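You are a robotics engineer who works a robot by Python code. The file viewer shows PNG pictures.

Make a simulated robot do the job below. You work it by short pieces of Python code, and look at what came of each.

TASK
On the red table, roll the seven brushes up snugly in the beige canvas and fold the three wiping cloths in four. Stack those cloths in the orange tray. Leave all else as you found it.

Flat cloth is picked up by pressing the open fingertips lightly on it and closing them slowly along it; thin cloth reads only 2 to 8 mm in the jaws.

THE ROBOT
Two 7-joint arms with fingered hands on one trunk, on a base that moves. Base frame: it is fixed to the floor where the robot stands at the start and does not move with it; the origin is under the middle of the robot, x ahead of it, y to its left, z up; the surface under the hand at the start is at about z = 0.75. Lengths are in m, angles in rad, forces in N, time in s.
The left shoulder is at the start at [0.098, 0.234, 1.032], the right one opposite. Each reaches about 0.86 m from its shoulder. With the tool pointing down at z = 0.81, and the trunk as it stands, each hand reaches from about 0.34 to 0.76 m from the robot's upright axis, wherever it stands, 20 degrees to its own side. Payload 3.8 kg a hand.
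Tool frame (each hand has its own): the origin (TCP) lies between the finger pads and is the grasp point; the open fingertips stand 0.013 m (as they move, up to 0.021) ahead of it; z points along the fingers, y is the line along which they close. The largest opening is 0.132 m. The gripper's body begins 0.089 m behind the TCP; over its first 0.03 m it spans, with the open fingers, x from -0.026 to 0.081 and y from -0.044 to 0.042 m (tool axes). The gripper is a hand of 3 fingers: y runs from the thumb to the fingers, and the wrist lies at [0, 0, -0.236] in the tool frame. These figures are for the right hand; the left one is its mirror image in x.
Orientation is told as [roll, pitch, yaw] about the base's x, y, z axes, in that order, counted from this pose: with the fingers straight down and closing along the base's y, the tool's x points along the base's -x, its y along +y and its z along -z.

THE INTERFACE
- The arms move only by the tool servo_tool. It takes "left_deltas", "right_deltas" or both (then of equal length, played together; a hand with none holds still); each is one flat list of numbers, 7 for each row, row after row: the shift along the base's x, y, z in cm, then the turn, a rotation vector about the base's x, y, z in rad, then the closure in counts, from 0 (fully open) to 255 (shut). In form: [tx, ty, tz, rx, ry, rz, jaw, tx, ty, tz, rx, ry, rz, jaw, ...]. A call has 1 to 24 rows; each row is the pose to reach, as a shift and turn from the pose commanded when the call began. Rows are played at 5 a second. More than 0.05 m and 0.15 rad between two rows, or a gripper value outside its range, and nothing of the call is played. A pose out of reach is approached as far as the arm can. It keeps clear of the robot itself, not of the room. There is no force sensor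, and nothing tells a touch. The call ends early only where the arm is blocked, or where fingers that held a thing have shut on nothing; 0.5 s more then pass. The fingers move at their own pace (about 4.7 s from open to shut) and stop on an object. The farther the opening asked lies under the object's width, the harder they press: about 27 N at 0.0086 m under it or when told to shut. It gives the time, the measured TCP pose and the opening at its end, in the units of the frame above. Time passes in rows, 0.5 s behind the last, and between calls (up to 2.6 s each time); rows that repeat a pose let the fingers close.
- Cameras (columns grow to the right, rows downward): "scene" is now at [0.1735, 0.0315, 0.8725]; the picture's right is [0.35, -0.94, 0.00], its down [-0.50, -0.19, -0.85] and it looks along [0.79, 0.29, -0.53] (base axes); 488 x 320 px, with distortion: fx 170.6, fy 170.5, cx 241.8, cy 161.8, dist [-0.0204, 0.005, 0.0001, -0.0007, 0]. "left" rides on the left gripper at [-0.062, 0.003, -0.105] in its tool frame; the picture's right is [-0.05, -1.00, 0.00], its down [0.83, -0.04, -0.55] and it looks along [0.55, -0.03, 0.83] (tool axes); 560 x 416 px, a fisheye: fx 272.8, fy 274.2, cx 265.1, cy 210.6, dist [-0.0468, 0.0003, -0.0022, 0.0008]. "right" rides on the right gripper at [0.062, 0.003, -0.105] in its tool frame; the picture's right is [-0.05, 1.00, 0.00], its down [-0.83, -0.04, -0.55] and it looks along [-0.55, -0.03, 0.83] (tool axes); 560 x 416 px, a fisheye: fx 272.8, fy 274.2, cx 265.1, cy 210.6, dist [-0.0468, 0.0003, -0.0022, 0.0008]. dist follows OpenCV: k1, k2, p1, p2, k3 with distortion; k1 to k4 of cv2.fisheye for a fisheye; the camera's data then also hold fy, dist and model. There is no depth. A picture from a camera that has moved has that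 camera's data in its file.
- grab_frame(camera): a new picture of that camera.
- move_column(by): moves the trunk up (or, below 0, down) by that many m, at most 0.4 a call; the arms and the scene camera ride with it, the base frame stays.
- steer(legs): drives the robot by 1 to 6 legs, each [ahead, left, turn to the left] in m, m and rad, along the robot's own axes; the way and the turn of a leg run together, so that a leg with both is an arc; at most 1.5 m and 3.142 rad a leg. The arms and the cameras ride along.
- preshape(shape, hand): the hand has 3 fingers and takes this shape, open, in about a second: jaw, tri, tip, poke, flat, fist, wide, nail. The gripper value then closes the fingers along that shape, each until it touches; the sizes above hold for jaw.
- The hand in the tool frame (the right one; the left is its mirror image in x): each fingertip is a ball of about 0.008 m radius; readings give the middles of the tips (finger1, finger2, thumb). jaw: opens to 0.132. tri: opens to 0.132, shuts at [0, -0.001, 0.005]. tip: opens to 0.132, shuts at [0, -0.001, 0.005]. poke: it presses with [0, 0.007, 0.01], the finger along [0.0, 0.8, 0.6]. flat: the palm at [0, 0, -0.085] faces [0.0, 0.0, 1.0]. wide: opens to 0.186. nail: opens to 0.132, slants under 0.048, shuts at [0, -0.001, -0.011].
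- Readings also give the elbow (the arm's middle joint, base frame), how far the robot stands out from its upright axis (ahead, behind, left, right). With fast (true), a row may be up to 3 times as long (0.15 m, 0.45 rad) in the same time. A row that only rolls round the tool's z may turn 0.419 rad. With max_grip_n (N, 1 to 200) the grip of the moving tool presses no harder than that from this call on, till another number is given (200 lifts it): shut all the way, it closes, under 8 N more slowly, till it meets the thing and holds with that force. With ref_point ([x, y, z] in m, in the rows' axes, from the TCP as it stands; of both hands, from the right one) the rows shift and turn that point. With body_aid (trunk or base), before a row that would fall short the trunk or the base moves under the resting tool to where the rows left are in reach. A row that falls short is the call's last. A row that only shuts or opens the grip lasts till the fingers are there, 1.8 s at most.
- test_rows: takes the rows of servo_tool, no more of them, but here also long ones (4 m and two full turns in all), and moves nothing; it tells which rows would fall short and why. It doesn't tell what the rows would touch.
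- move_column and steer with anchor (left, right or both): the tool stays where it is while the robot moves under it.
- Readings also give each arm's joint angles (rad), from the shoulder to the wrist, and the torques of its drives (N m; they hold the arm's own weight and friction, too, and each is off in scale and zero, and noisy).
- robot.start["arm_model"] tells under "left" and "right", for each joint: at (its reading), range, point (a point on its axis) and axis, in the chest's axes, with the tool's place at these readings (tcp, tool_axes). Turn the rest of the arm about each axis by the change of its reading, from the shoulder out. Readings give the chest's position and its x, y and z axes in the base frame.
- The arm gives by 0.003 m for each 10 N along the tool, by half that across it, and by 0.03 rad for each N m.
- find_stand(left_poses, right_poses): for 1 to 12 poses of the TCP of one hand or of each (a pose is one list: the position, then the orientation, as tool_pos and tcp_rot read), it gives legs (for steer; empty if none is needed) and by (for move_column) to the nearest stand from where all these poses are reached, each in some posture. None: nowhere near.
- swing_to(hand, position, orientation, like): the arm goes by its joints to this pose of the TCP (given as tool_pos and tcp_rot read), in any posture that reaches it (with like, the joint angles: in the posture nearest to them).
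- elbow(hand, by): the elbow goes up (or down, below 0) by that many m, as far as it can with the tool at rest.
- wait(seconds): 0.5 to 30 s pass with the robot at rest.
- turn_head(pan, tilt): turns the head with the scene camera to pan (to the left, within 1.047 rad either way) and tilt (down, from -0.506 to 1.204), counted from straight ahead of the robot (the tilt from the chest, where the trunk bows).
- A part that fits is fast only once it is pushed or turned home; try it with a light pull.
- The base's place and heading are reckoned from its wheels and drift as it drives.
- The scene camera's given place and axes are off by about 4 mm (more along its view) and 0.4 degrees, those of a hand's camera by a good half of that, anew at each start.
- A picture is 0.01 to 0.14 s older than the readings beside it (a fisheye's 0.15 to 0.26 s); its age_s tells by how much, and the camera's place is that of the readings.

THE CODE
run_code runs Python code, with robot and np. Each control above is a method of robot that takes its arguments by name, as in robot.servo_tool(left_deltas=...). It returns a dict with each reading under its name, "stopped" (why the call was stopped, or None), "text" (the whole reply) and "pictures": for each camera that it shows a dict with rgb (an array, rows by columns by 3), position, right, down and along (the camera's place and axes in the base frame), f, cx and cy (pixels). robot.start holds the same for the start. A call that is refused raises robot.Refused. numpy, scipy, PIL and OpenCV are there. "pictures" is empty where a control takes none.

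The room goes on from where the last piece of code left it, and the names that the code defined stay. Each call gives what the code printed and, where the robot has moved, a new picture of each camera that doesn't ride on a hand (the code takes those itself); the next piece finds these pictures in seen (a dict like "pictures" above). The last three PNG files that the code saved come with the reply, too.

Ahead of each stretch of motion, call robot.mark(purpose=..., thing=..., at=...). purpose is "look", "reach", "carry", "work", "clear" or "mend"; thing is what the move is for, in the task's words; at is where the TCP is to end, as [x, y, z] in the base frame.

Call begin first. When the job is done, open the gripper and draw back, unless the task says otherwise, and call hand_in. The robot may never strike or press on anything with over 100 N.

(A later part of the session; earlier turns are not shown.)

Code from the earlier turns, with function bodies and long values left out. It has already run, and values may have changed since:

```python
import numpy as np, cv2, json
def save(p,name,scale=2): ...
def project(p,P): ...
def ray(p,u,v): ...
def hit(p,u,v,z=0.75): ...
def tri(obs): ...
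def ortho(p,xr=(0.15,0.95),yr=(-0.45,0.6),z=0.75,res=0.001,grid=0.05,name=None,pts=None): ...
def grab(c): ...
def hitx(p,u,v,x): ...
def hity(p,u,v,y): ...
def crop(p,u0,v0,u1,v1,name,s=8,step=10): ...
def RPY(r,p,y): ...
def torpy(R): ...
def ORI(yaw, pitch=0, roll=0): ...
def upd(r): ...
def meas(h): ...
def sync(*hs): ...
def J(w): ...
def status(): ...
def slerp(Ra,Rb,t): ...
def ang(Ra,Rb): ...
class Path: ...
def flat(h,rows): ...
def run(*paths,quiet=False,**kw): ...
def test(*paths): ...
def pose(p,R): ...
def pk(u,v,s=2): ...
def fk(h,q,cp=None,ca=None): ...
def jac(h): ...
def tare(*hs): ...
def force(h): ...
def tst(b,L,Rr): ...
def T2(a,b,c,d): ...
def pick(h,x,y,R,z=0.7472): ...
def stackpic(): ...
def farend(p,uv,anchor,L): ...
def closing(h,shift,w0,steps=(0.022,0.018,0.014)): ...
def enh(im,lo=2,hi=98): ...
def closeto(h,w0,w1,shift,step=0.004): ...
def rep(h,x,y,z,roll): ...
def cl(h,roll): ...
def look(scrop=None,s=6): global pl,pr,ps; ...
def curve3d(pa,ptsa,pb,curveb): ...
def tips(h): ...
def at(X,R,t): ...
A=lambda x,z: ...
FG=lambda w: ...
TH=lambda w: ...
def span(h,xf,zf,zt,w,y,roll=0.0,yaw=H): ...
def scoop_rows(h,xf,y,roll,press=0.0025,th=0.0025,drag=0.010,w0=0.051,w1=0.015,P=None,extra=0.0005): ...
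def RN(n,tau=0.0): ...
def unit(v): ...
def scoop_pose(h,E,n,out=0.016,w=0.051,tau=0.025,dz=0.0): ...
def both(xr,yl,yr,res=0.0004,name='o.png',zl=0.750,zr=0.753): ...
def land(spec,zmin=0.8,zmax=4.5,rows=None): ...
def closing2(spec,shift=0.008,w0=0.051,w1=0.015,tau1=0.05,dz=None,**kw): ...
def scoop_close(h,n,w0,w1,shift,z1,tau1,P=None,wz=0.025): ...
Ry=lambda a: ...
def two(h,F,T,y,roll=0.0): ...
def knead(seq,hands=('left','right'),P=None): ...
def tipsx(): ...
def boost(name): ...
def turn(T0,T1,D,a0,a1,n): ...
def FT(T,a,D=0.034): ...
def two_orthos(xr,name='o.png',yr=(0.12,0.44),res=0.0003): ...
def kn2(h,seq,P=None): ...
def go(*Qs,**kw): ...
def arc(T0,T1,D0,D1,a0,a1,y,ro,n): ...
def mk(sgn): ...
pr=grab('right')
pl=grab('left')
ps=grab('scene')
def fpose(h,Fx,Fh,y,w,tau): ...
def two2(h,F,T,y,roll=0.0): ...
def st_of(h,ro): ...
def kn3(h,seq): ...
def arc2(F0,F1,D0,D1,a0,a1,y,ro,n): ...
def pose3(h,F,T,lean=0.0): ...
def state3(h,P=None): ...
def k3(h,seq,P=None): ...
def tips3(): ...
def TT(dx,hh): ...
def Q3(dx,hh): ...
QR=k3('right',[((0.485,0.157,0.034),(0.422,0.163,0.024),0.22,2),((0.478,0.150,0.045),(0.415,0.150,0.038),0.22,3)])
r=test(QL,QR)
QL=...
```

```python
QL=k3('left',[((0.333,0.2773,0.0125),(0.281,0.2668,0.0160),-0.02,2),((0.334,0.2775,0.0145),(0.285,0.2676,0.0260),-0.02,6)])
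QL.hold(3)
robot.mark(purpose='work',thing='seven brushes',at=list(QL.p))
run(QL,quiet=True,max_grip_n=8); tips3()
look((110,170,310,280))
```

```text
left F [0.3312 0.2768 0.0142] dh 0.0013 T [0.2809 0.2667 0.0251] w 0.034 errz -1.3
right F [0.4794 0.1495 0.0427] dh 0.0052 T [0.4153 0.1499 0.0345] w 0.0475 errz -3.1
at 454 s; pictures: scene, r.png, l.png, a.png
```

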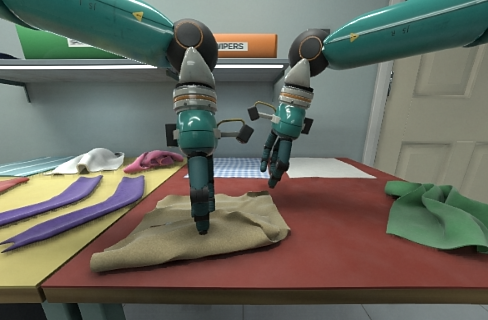

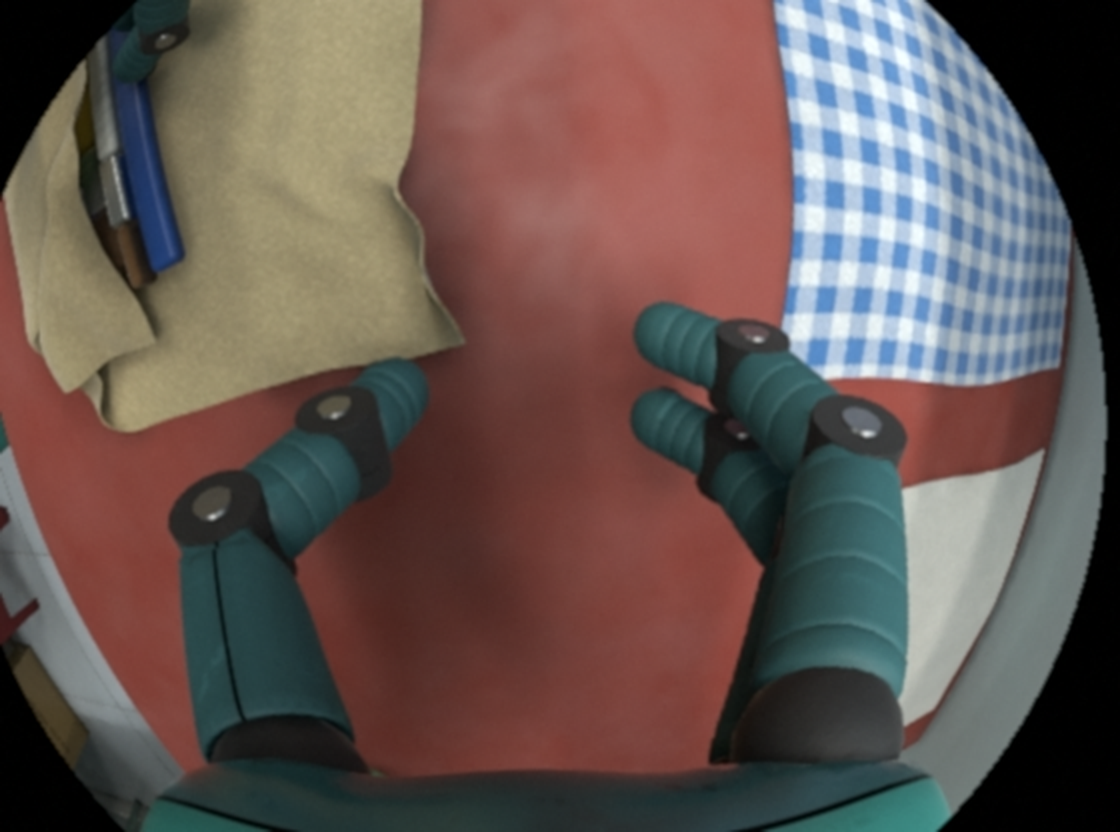

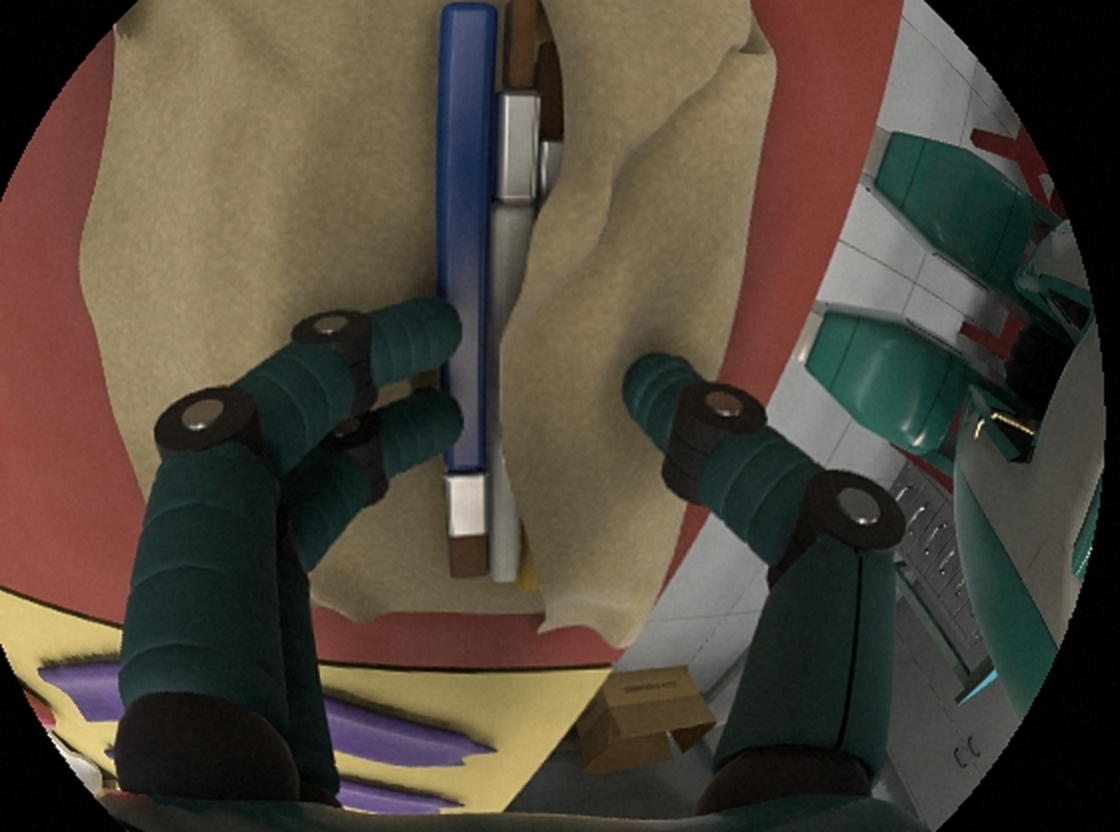

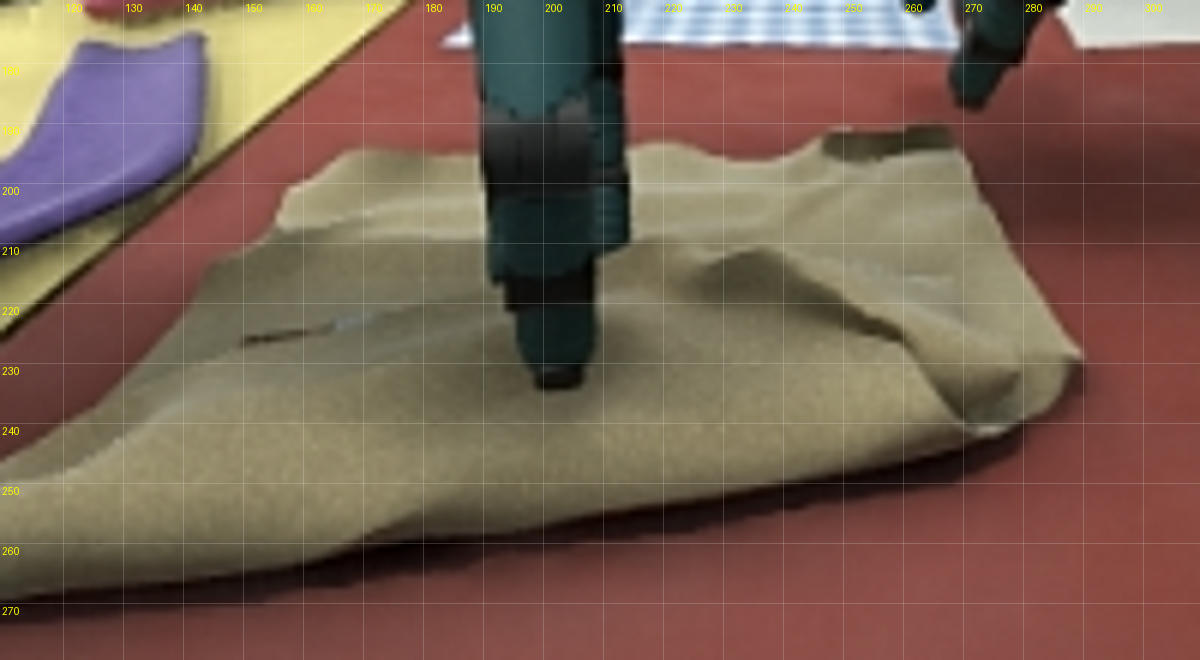

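```python
import inspect
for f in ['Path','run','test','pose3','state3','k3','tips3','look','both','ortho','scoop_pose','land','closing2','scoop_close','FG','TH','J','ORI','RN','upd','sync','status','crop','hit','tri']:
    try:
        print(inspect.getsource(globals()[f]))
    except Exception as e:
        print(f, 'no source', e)
look((110,170,310,280))
tips3()
```

```text
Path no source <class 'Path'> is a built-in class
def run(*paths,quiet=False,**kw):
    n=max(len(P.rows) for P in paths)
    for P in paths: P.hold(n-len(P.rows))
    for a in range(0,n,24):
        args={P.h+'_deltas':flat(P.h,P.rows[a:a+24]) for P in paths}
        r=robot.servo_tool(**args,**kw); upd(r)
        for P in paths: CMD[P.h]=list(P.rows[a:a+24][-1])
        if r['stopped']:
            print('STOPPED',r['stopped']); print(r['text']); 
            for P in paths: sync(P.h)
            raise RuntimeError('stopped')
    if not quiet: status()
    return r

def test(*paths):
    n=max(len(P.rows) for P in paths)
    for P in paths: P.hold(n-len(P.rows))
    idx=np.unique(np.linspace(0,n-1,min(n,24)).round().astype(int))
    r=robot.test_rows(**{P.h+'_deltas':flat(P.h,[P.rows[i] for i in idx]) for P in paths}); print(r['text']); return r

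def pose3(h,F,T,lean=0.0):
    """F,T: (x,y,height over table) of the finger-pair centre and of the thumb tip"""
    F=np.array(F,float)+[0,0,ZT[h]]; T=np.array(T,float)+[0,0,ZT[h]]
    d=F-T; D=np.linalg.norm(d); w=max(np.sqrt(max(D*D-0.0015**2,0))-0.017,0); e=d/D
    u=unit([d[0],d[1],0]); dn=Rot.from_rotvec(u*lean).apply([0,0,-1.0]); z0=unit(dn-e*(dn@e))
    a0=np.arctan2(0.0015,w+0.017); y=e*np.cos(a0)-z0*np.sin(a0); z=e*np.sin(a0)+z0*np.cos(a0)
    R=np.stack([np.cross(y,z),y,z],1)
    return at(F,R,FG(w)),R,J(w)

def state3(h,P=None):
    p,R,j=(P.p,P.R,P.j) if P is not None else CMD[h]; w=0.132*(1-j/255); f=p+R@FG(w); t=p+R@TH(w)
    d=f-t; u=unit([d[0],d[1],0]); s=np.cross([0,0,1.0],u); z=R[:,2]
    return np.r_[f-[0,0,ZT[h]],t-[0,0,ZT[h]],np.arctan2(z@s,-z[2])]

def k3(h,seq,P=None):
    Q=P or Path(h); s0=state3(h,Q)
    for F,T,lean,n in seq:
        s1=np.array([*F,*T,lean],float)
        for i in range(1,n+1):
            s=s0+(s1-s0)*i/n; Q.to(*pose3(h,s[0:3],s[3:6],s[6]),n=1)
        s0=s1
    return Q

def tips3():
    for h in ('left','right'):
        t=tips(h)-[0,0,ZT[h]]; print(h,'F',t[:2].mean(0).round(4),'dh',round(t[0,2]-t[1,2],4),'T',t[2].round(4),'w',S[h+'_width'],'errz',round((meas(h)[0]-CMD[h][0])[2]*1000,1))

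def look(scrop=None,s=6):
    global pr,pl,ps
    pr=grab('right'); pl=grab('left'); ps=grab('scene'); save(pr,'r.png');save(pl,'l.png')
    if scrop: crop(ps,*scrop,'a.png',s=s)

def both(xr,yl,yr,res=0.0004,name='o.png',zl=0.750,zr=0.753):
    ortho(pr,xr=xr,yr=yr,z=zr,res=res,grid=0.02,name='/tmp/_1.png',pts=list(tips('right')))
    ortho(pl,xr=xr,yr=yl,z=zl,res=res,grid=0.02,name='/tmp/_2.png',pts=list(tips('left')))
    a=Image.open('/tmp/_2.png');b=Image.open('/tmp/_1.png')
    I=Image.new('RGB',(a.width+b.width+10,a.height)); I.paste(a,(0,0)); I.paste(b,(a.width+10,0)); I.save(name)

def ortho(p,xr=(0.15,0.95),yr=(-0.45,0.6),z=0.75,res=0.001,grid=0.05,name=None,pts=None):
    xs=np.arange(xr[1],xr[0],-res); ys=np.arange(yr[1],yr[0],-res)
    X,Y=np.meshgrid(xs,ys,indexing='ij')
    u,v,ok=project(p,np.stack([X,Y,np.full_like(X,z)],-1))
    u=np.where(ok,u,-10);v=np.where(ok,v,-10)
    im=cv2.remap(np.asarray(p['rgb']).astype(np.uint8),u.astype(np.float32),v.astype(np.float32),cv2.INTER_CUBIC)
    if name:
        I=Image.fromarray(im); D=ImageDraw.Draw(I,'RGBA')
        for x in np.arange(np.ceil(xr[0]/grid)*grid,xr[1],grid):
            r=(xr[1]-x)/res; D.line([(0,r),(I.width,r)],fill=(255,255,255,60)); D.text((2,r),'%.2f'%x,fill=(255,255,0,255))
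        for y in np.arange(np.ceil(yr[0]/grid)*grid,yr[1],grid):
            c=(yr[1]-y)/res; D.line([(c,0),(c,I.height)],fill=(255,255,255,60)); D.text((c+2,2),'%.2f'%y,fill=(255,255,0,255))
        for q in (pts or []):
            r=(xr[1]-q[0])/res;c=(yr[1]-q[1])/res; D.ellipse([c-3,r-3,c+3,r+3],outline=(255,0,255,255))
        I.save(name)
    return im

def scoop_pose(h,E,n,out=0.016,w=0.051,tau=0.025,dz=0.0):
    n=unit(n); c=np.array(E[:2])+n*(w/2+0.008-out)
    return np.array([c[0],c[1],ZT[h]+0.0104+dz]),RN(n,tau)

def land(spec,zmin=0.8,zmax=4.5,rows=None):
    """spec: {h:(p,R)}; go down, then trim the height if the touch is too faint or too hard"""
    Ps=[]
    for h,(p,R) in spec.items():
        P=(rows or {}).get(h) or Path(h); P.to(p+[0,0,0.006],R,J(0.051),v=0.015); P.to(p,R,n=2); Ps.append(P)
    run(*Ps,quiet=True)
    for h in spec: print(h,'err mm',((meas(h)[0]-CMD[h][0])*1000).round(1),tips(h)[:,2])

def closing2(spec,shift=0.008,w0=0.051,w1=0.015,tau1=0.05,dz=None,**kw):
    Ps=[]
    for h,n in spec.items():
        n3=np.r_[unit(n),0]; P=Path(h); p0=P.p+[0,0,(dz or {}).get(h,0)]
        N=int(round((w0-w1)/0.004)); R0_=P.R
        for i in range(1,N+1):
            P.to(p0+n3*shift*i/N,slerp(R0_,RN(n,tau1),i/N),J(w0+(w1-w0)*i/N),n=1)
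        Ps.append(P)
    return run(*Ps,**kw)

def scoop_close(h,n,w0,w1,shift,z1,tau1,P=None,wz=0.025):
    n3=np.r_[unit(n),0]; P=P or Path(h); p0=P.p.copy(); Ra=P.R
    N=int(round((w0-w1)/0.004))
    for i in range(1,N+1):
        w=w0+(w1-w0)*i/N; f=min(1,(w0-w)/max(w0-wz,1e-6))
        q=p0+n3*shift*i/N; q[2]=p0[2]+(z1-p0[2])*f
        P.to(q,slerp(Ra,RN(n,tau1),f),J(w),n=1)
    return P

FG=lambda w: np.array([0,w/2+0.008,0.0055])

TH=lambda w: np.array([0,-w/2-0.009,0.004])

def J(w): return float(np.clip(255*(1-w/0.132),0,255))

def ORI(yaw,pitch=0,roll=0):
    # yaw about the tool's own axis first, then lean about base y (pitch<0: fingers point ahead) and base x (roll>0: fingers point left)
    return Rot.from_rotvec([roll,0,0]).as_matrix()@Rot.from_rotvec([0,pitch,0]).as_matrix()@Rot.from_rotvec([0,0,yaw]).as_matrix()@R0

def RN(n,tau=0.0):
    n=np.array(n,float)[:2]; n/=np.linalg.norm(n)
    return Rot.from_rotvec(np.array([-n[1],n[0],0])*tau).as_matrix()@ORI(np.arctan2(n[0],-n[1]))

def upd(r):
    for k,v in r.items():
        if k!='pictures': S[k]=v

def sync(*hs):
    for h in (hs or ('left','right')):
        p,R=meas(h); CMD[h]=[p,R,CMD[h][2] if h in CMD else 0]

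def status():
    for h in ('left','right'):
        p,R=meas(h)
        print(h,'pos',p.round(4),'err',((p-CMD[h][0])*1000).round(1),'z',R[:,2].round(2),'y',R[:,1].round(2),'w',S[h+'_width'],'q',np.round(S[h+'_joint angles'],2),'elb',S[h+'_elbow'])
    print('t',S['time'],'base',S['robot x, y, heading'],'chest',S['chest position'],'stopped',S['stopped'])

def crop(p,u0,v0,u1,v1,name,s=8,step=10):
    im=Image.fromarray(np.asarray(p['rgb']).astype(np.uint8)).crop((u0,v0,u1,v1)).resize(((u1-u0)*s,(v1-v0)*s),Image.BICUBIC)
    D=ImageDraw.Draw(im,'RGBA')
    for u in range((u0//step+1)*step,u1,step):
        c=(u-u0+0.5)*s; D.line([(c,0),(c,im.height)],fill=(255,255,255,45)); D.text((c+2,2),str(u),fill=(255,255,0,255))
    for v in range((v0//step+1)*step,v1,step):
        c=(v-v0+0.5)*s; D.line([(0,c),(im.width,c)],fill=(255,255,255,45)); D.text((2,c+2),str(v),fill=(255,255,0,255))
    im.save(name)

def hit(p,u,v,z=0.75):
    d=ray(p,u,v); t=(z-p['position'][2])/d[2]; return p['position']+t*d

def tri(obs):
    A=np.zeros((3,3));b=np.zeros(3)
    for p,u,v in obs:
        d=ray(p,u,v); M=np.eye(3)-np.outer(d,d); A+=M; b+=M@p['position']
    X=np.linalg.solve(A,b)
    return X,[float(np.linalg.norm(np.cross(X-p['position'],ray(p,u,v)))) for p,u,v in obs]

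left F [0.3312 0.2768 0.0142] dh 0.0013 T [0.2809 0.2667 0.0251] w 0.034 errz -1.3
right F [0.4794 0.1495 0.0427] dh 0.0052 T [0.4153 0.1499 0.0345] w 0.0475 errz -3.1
at 455 s; pictures: r.png, l.png, a.png
```

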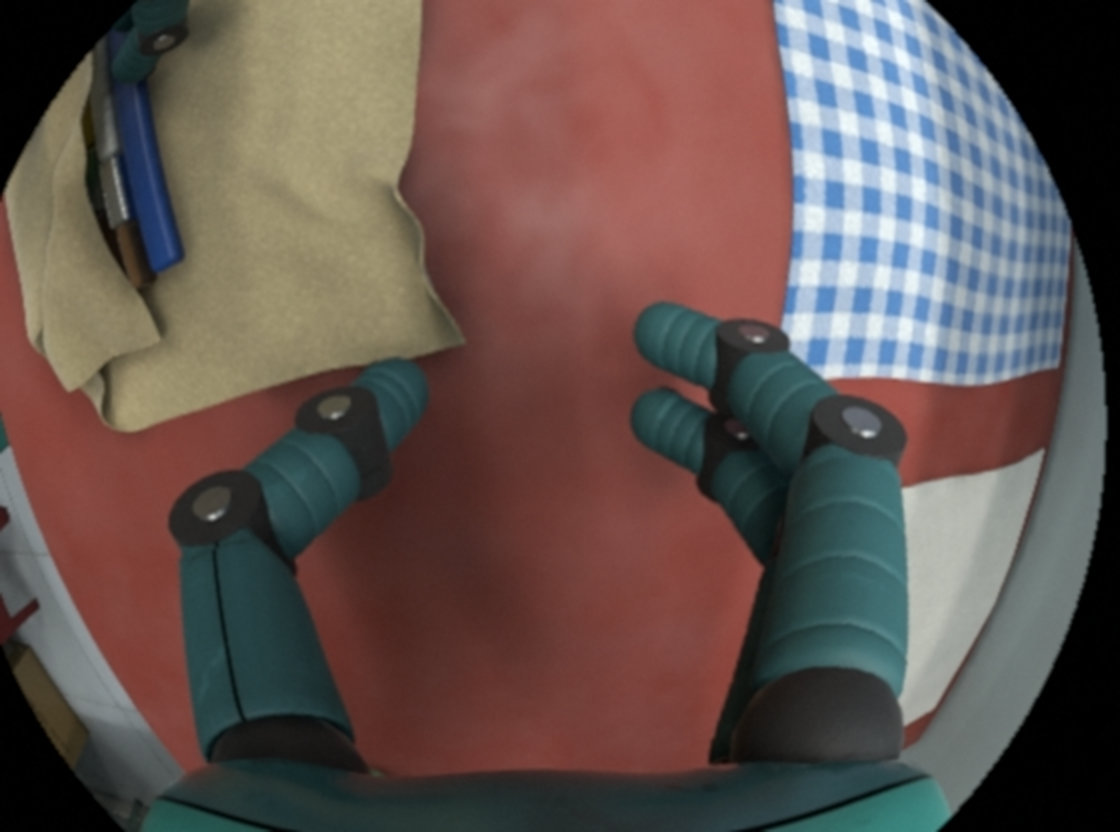

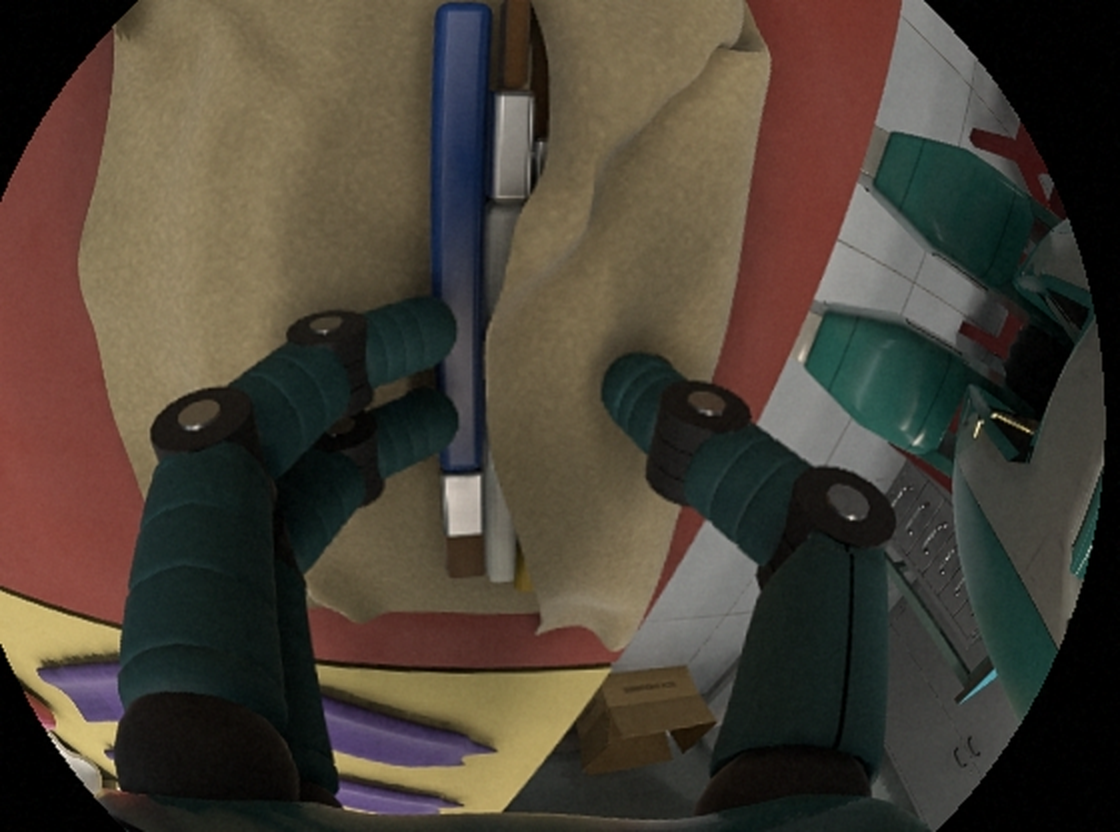

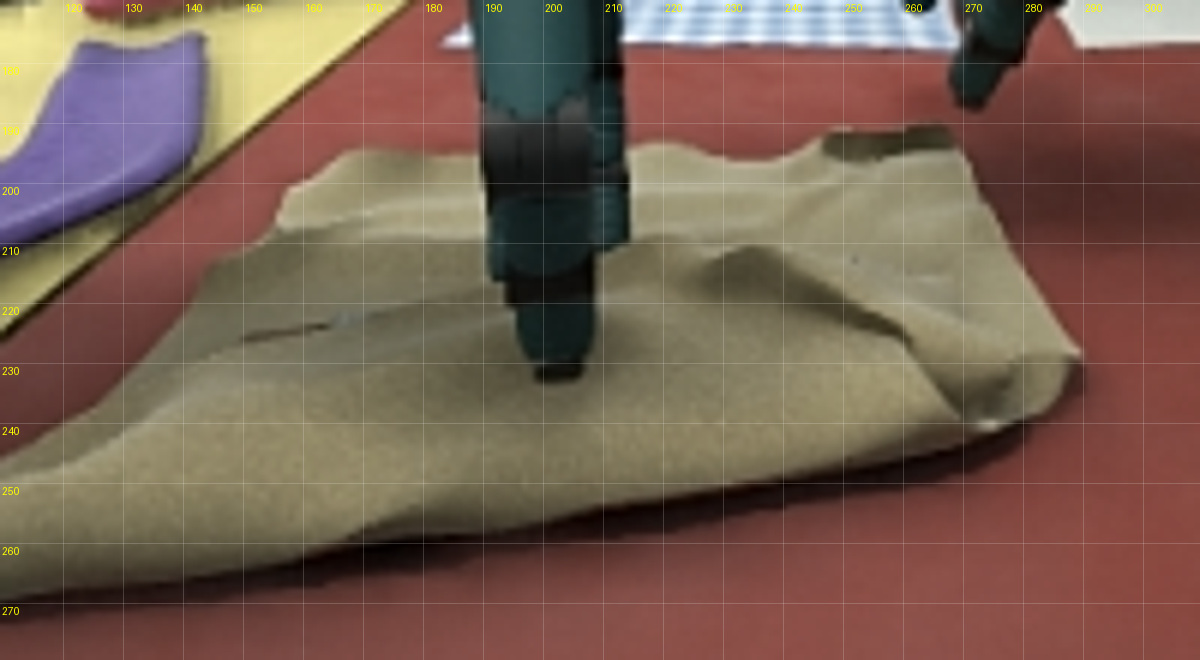

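```python
for p,n in ((pl,'l'),(pr,'r'),(ps,'s')): print(n,p['position'].round(3),np.round(p['along'],2))
ortho(pl,xr=(0.2,0.48),yr=(0.12,0.44),z=0.7495,res=0.0003,grid=0.02,name='ol.png',pts=list(tips('left')))
ortho(pr,xr=(0.2,0.48),yr=(0.12,0.44),z=0.752,res=0.0003,grid=0.02,name='or.png',pts=list(tips('right')))
crop(ps,130,180,300,260,'a.png',s=8)
```

```text
l [0.346 0.219 0.874] [-0.29  0.49 -0.82]
r [0.436 0.185 0.91 ] [ 0.09 -0.36 -0.93]
s [0.087 0.215 0.912] [ 0.97  0.   -0.25]
at 455 s; pictures: ol.png, or.png, a.png
```

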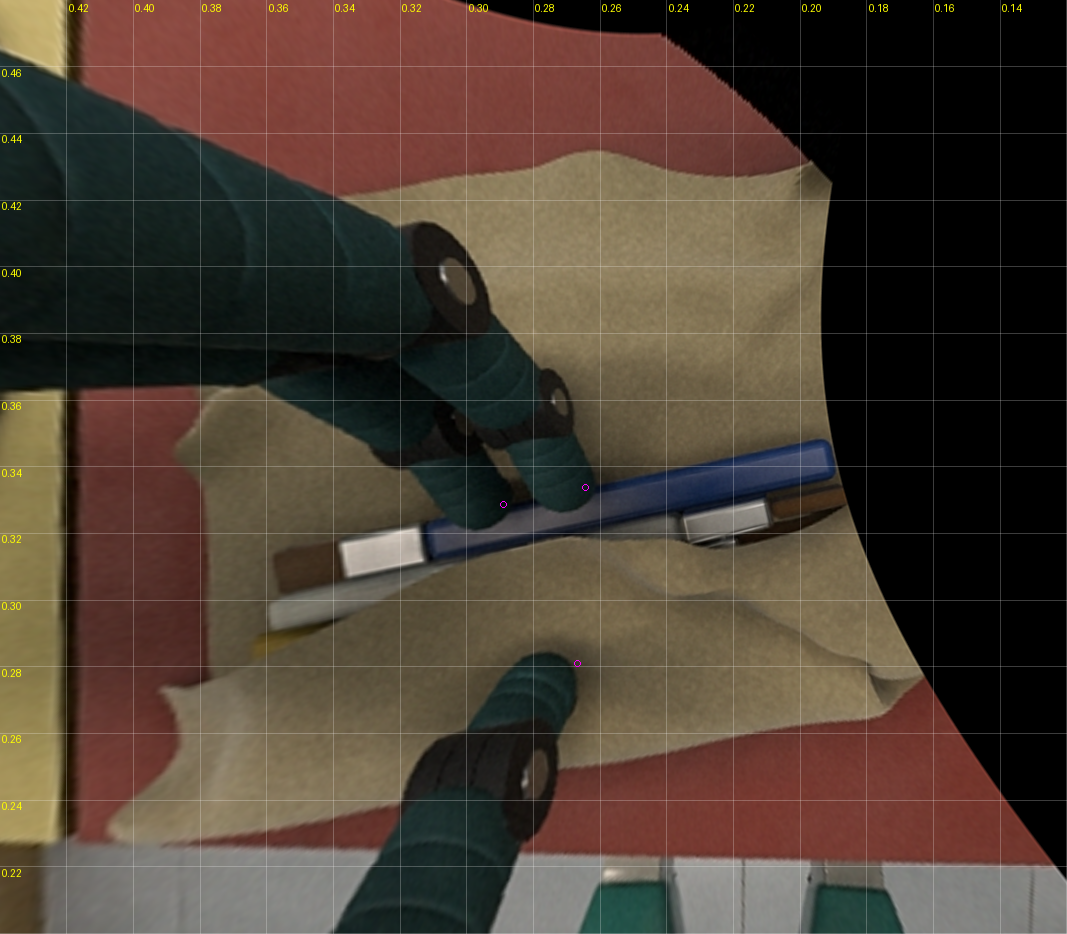

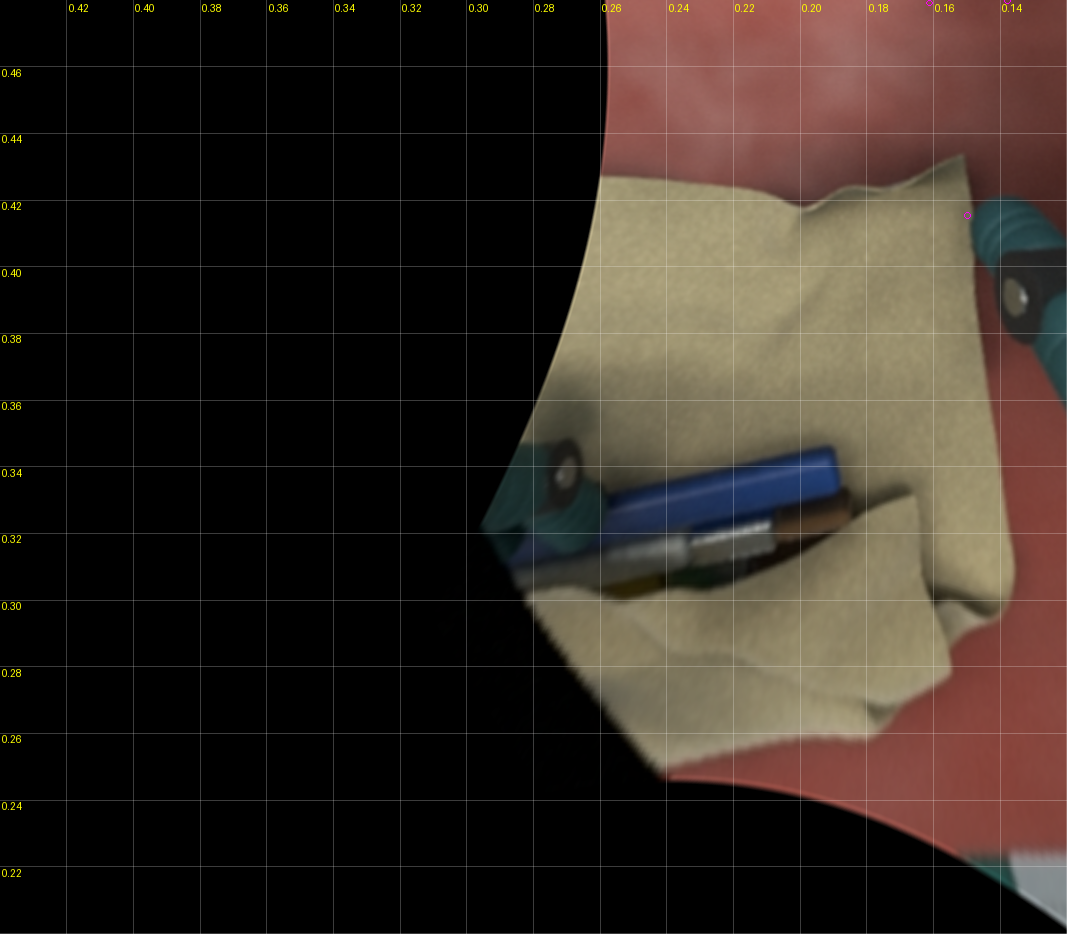

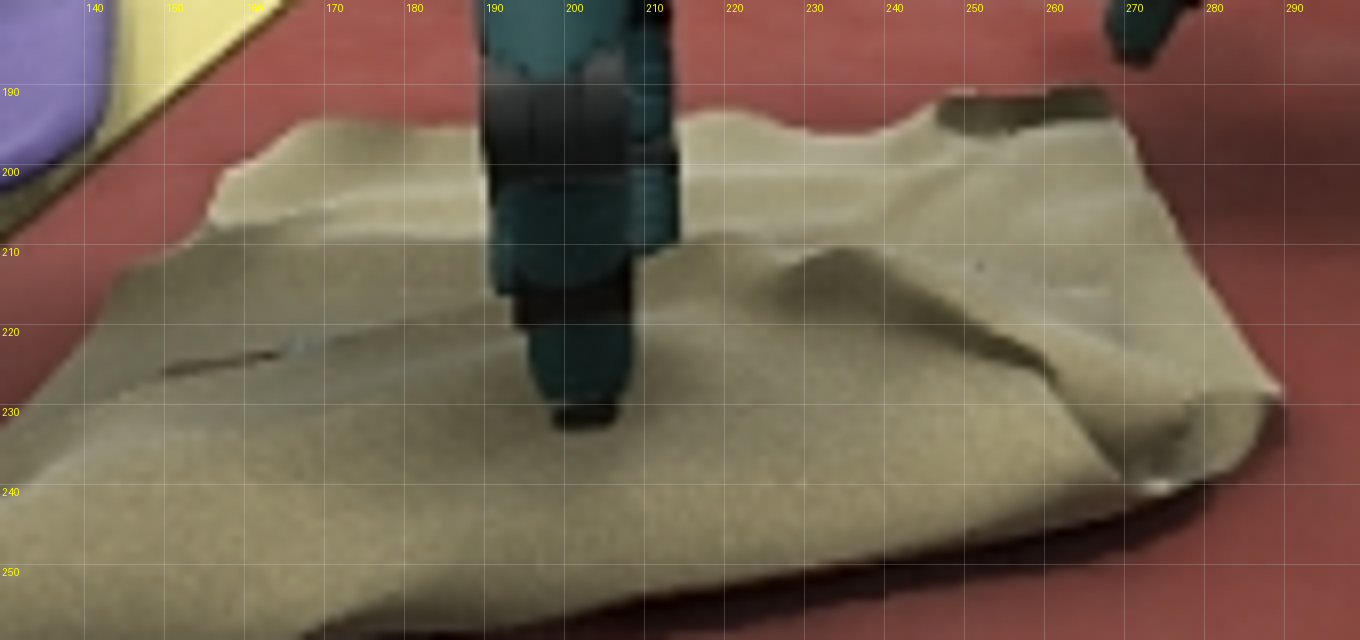

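```python
h2=lambda L:[(u/2-0.25,v/2-0.25) for u,v in L]
print('near L-R'); _=curve3d(pl,h2([(487,370),(490,330),(500,290),(515,245),(530,190),(546,120),(545,50)]),pr,h2([(97,20),(92,55),(86,85),(81,120),(84,170),(95,215),(125,272),(160,335)]))
print('near L-S'); _=curve3d(pl,h2([(538,600),(520,540),(497,470),(488,420),(487,370),(490,330),(500,290),(515,245),(530,190)]),ps,[(143,214),(152,211),(160,207.5),(175,208.5),(190,209),(205,209),(215,209),(221,208.5),(228,212),(240,212)])
print('far L-R'); _=curve3d(pl,h2([(88,330),(79,265),(88,215),(103,150),(112,100),(114,40)]),pr,h2([(422,0),(420,50),(416,110),(408,160),(397,188),(418,225)]))
print('far L-S'); _=curve3d(pl,h2([(135,480),(105,400),(88,330),(79,265),(88,215),(103,150),(112,100),(114,40)]),ps,[(166,194.5),(175,194.5),(185,195),(200,194.5),(214,194),(220,193),(226,194),(232,196),(238,196),(243,194.5),(247,191),(252,191)])
```

```text
near L-R
(243.25, 184.75) [0.3229 0.2664 0.7759] 0.0001
(244.75, 164.75) [0.3249 0.2565 0.7792] 0.0
(249.75, 144.75) [0.325  0.2478 0.7803] 0.0001
(257.25, 122.25) [0.3243 0.2391 0.7798] 0.0
(264.75, 94.75) [0.3235 0.2288 0.7771] 0.0001
(272.75, 59.75) [0.3229 0.2152 0.7722] 0.0
(272.25, 24.75) [0.3256 0.2004 0.7663] 0.0
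near L-S
(268.75, 299.75) [0.3008 0.32   0.7906] 0.0
(259.75, 269.75) [0.3083 0.3042 0.7853] 0.0
(248.25, 234.75) [0.3166 0.2882 0.7801] 0.0
(243.75, 209.75) [0.3206 0.277  0.7779] 0.0001
(243.25, 184.75) [0.323  0.266  0.7765] 0.0001
(244.75, 164.75) [0.3242 0.2578 0.7759] 0.0
(249.75, 144.75) [0.3242 0.249  0.7766] 0.0001
(257.25, 122.25) [0.3229 0.2403 0.7736] 0.0001
(264.75, 94.75) [0.3223 0.2295 0.7718] 0.0001
far L-R
(43.75, 164.75) [0.4272 0.2686 0.7535] 0.0084
(39.25, 132.25) [0.4279 0.2576 0.7583] 0.0005
(43.75, 107.25) [0.427  0.2461 0.7553] 0.0
(51.25, 74.75) [0.4255 0.2301 0.752 ] 0.0001
(55.75, 49.75) [0.4239 0.2174 0.7533] 0.0001
(56.75, 19.75) [0.4213 0.2028 0.7623] 0.0
far L-S
(67.25, 239.75) [0.4196 0.3255 0.7546] 0.0002
(52.25, 199.75) [0.427  0.2996 0.7523] 0.0003
(43.75, 164.75) [0.4309 0.2786 0.7513] 0.0003
(39.25, 132.25) [0.4323 0.2603 0.7524] 0.0002
(43.75, 107.25) [0.4302 0.2472 0.7507] 0.0
(51.25, 74.75) [0.4283 0.2305 0.7477] 0.0
(55.75, 49.75) [0.4253 0.2173 0.7512] 0.0001
(56.75, 19.75) [0.421  0.2029 0.7628] 0.0
at 455 s; pictures: none, as the robot has not moved
```

```python
print(state3('left').round(4))
robot.mark(purpose='reach',thing='near edge of the beige canvas',at=[0.307,0.272,0.778])
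P=k3('left',[((0.334,0.277,0.022),(0.296,0.2695,0.029),0.0,3),((0.3265,0.2757,0.0245),(0.298,0.270,0.0275),0.0,2)])
p,R,j=pose3('left',(0.3150,0.2734,0.0262),(0.298,0.270,0.0275),0.0)
P.to(p,R,255,n=2,jnow=True).hold(2)
run(P,max_grip_n=20,quiet=True)
tips3(); look((110,170,310,280))
```

```text
[ 0.334   0.2775  0.0145  0.285   0.2676  0.026  -0.0209]
left F [0.3115 0.2726 0.0259] dh -0.0005 T [0.3016 0.2715 0.027 ] w 0.0 errz 0.5
right F [0.479  0.1494 0.0429] dh 0.0052 T [0.4149 0.1498 0.0347] w 0.0475 errz -2.9
at 457 s; pictures: scene, r.png, l.png, a.png
```

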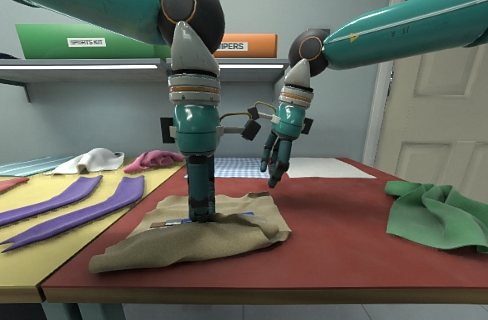

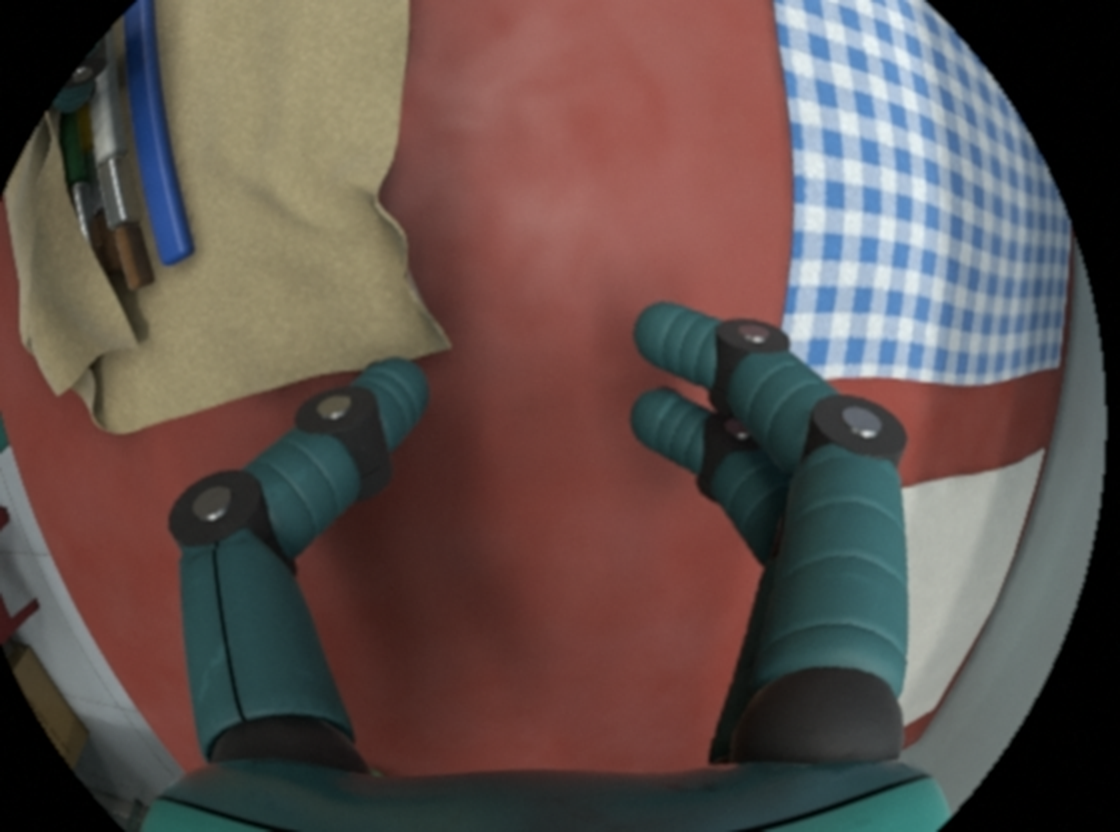

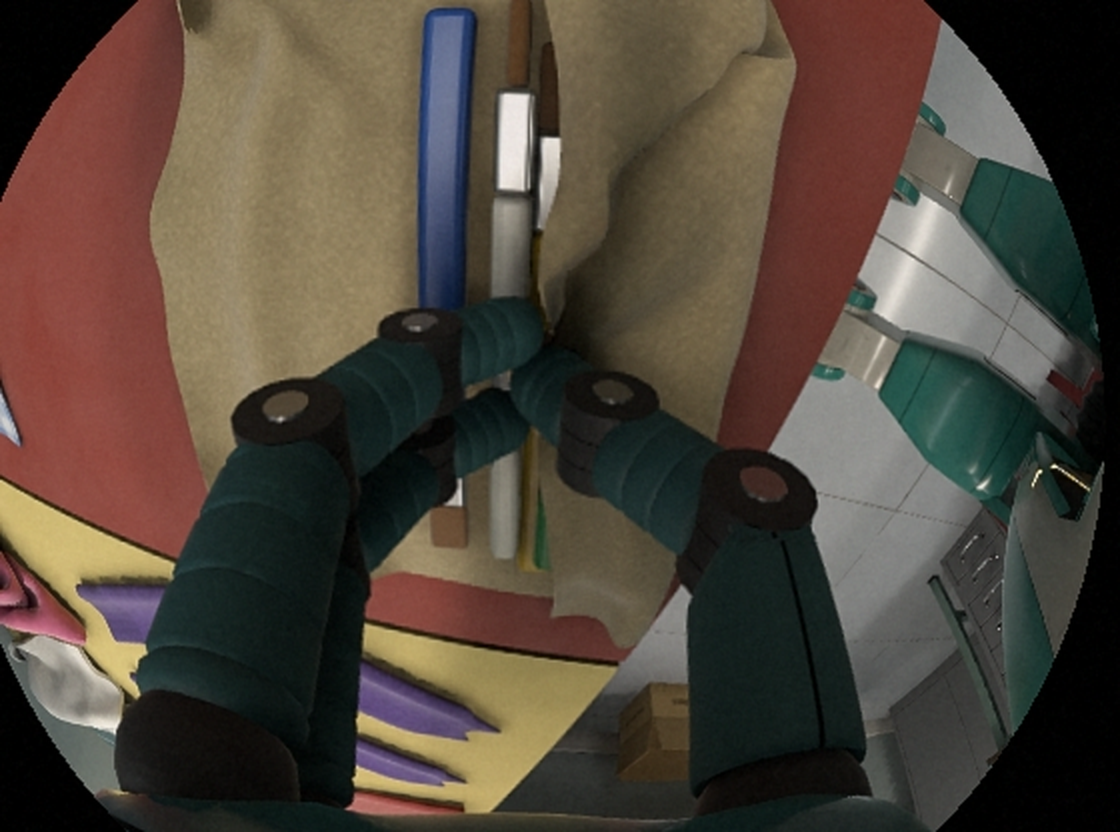

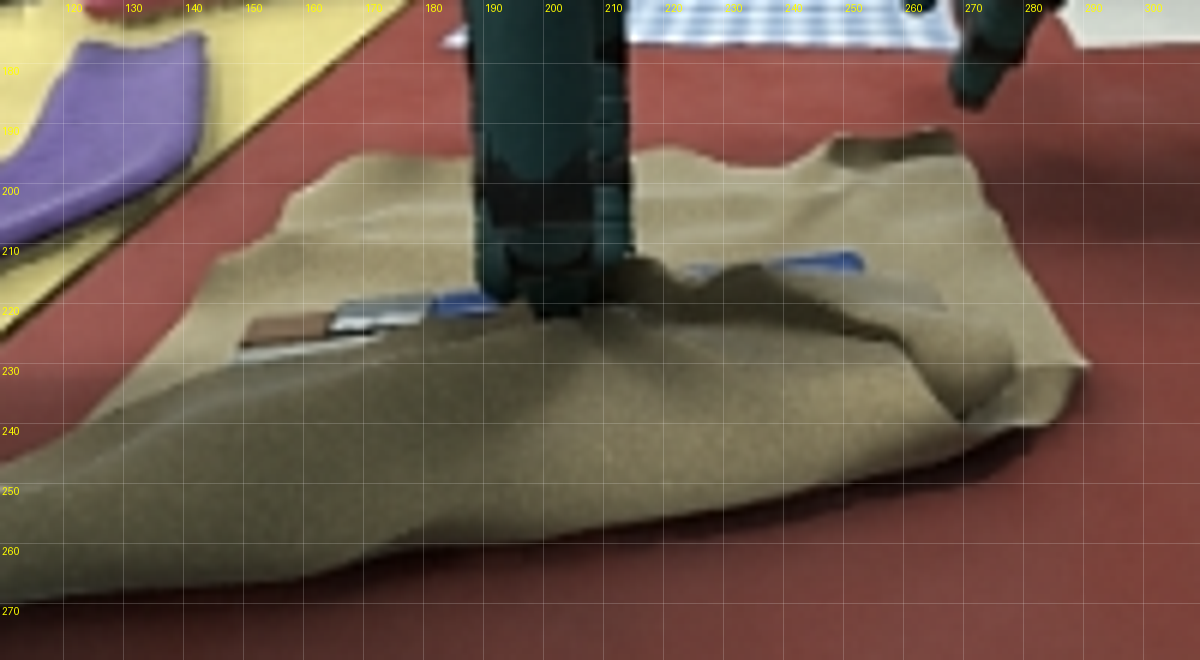

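```python
crop(pl,230,120,330,260,'b.png',s=7)
crop(pr,0,0,110,190,'c.png',s=5)
crop(ps,175,195,245,245,'a.png',s=14)
```

```text
at 457 s; pictures: b.png, c.png, a.png
```

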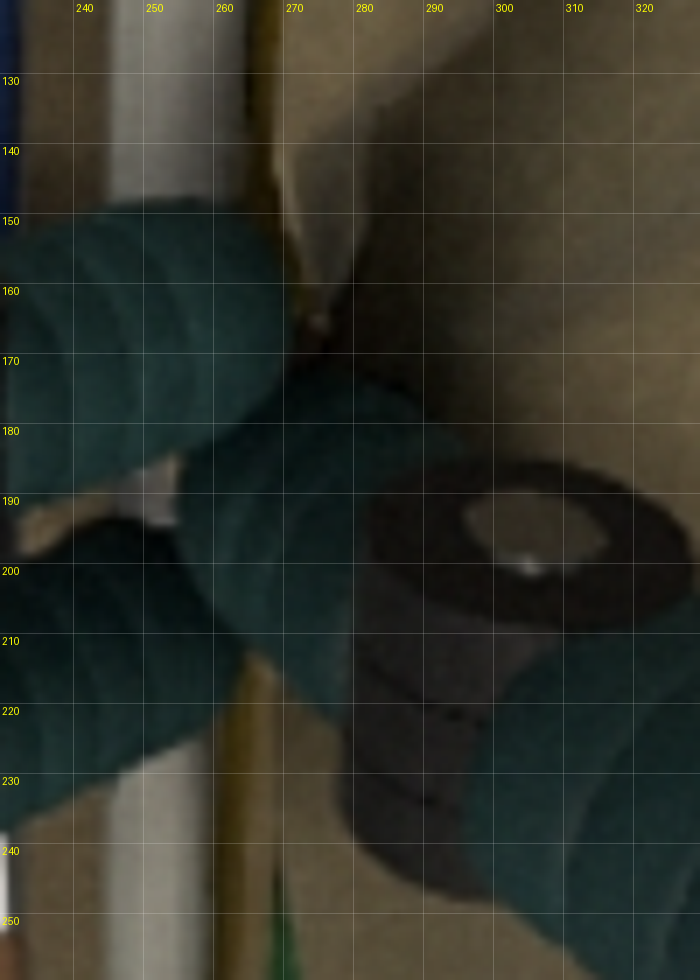

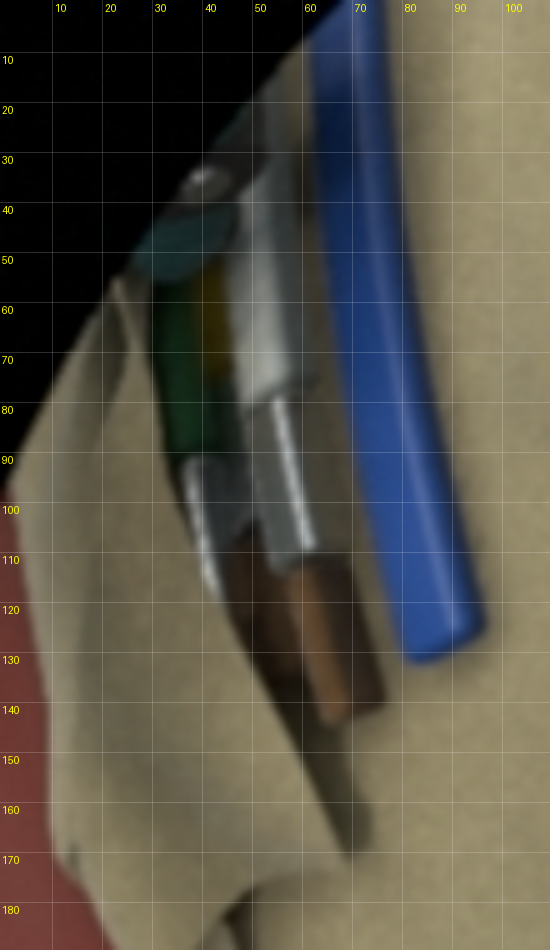

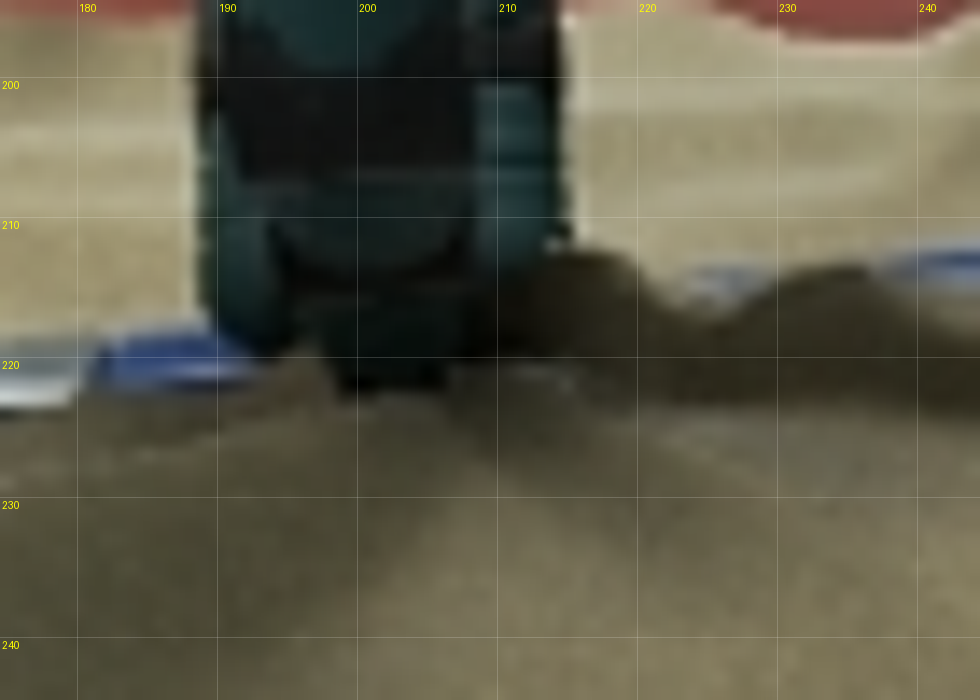

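```python
robot.mark(purpose='mend',thing='near edge of the beige canvas',at=[0.31,0.262,0.785])
P=k3('left',[((0.322,0.272,0.0270),(0.295,0.268,0.036),0.0,3),((0.326,0.266,0.0275),(0.291,0.261,0.050),0.0,3)])
run(P,quiet=True)
tips3(); look((150,185,270,255),s=10)
```

```text
left F [0.3265 0.2658 0.0255] dh 0.0002 T [0.2913 0.2611 0.0483] w 0.0247 errz -2.5
right F [0.4795 0.1495 0.0426] dh 0.0052 T [0.4154 0.1499 0.0344] w 0.0475 errz -3.2
at 459 s; pictures: scene, r.png, l.png, a.png
```

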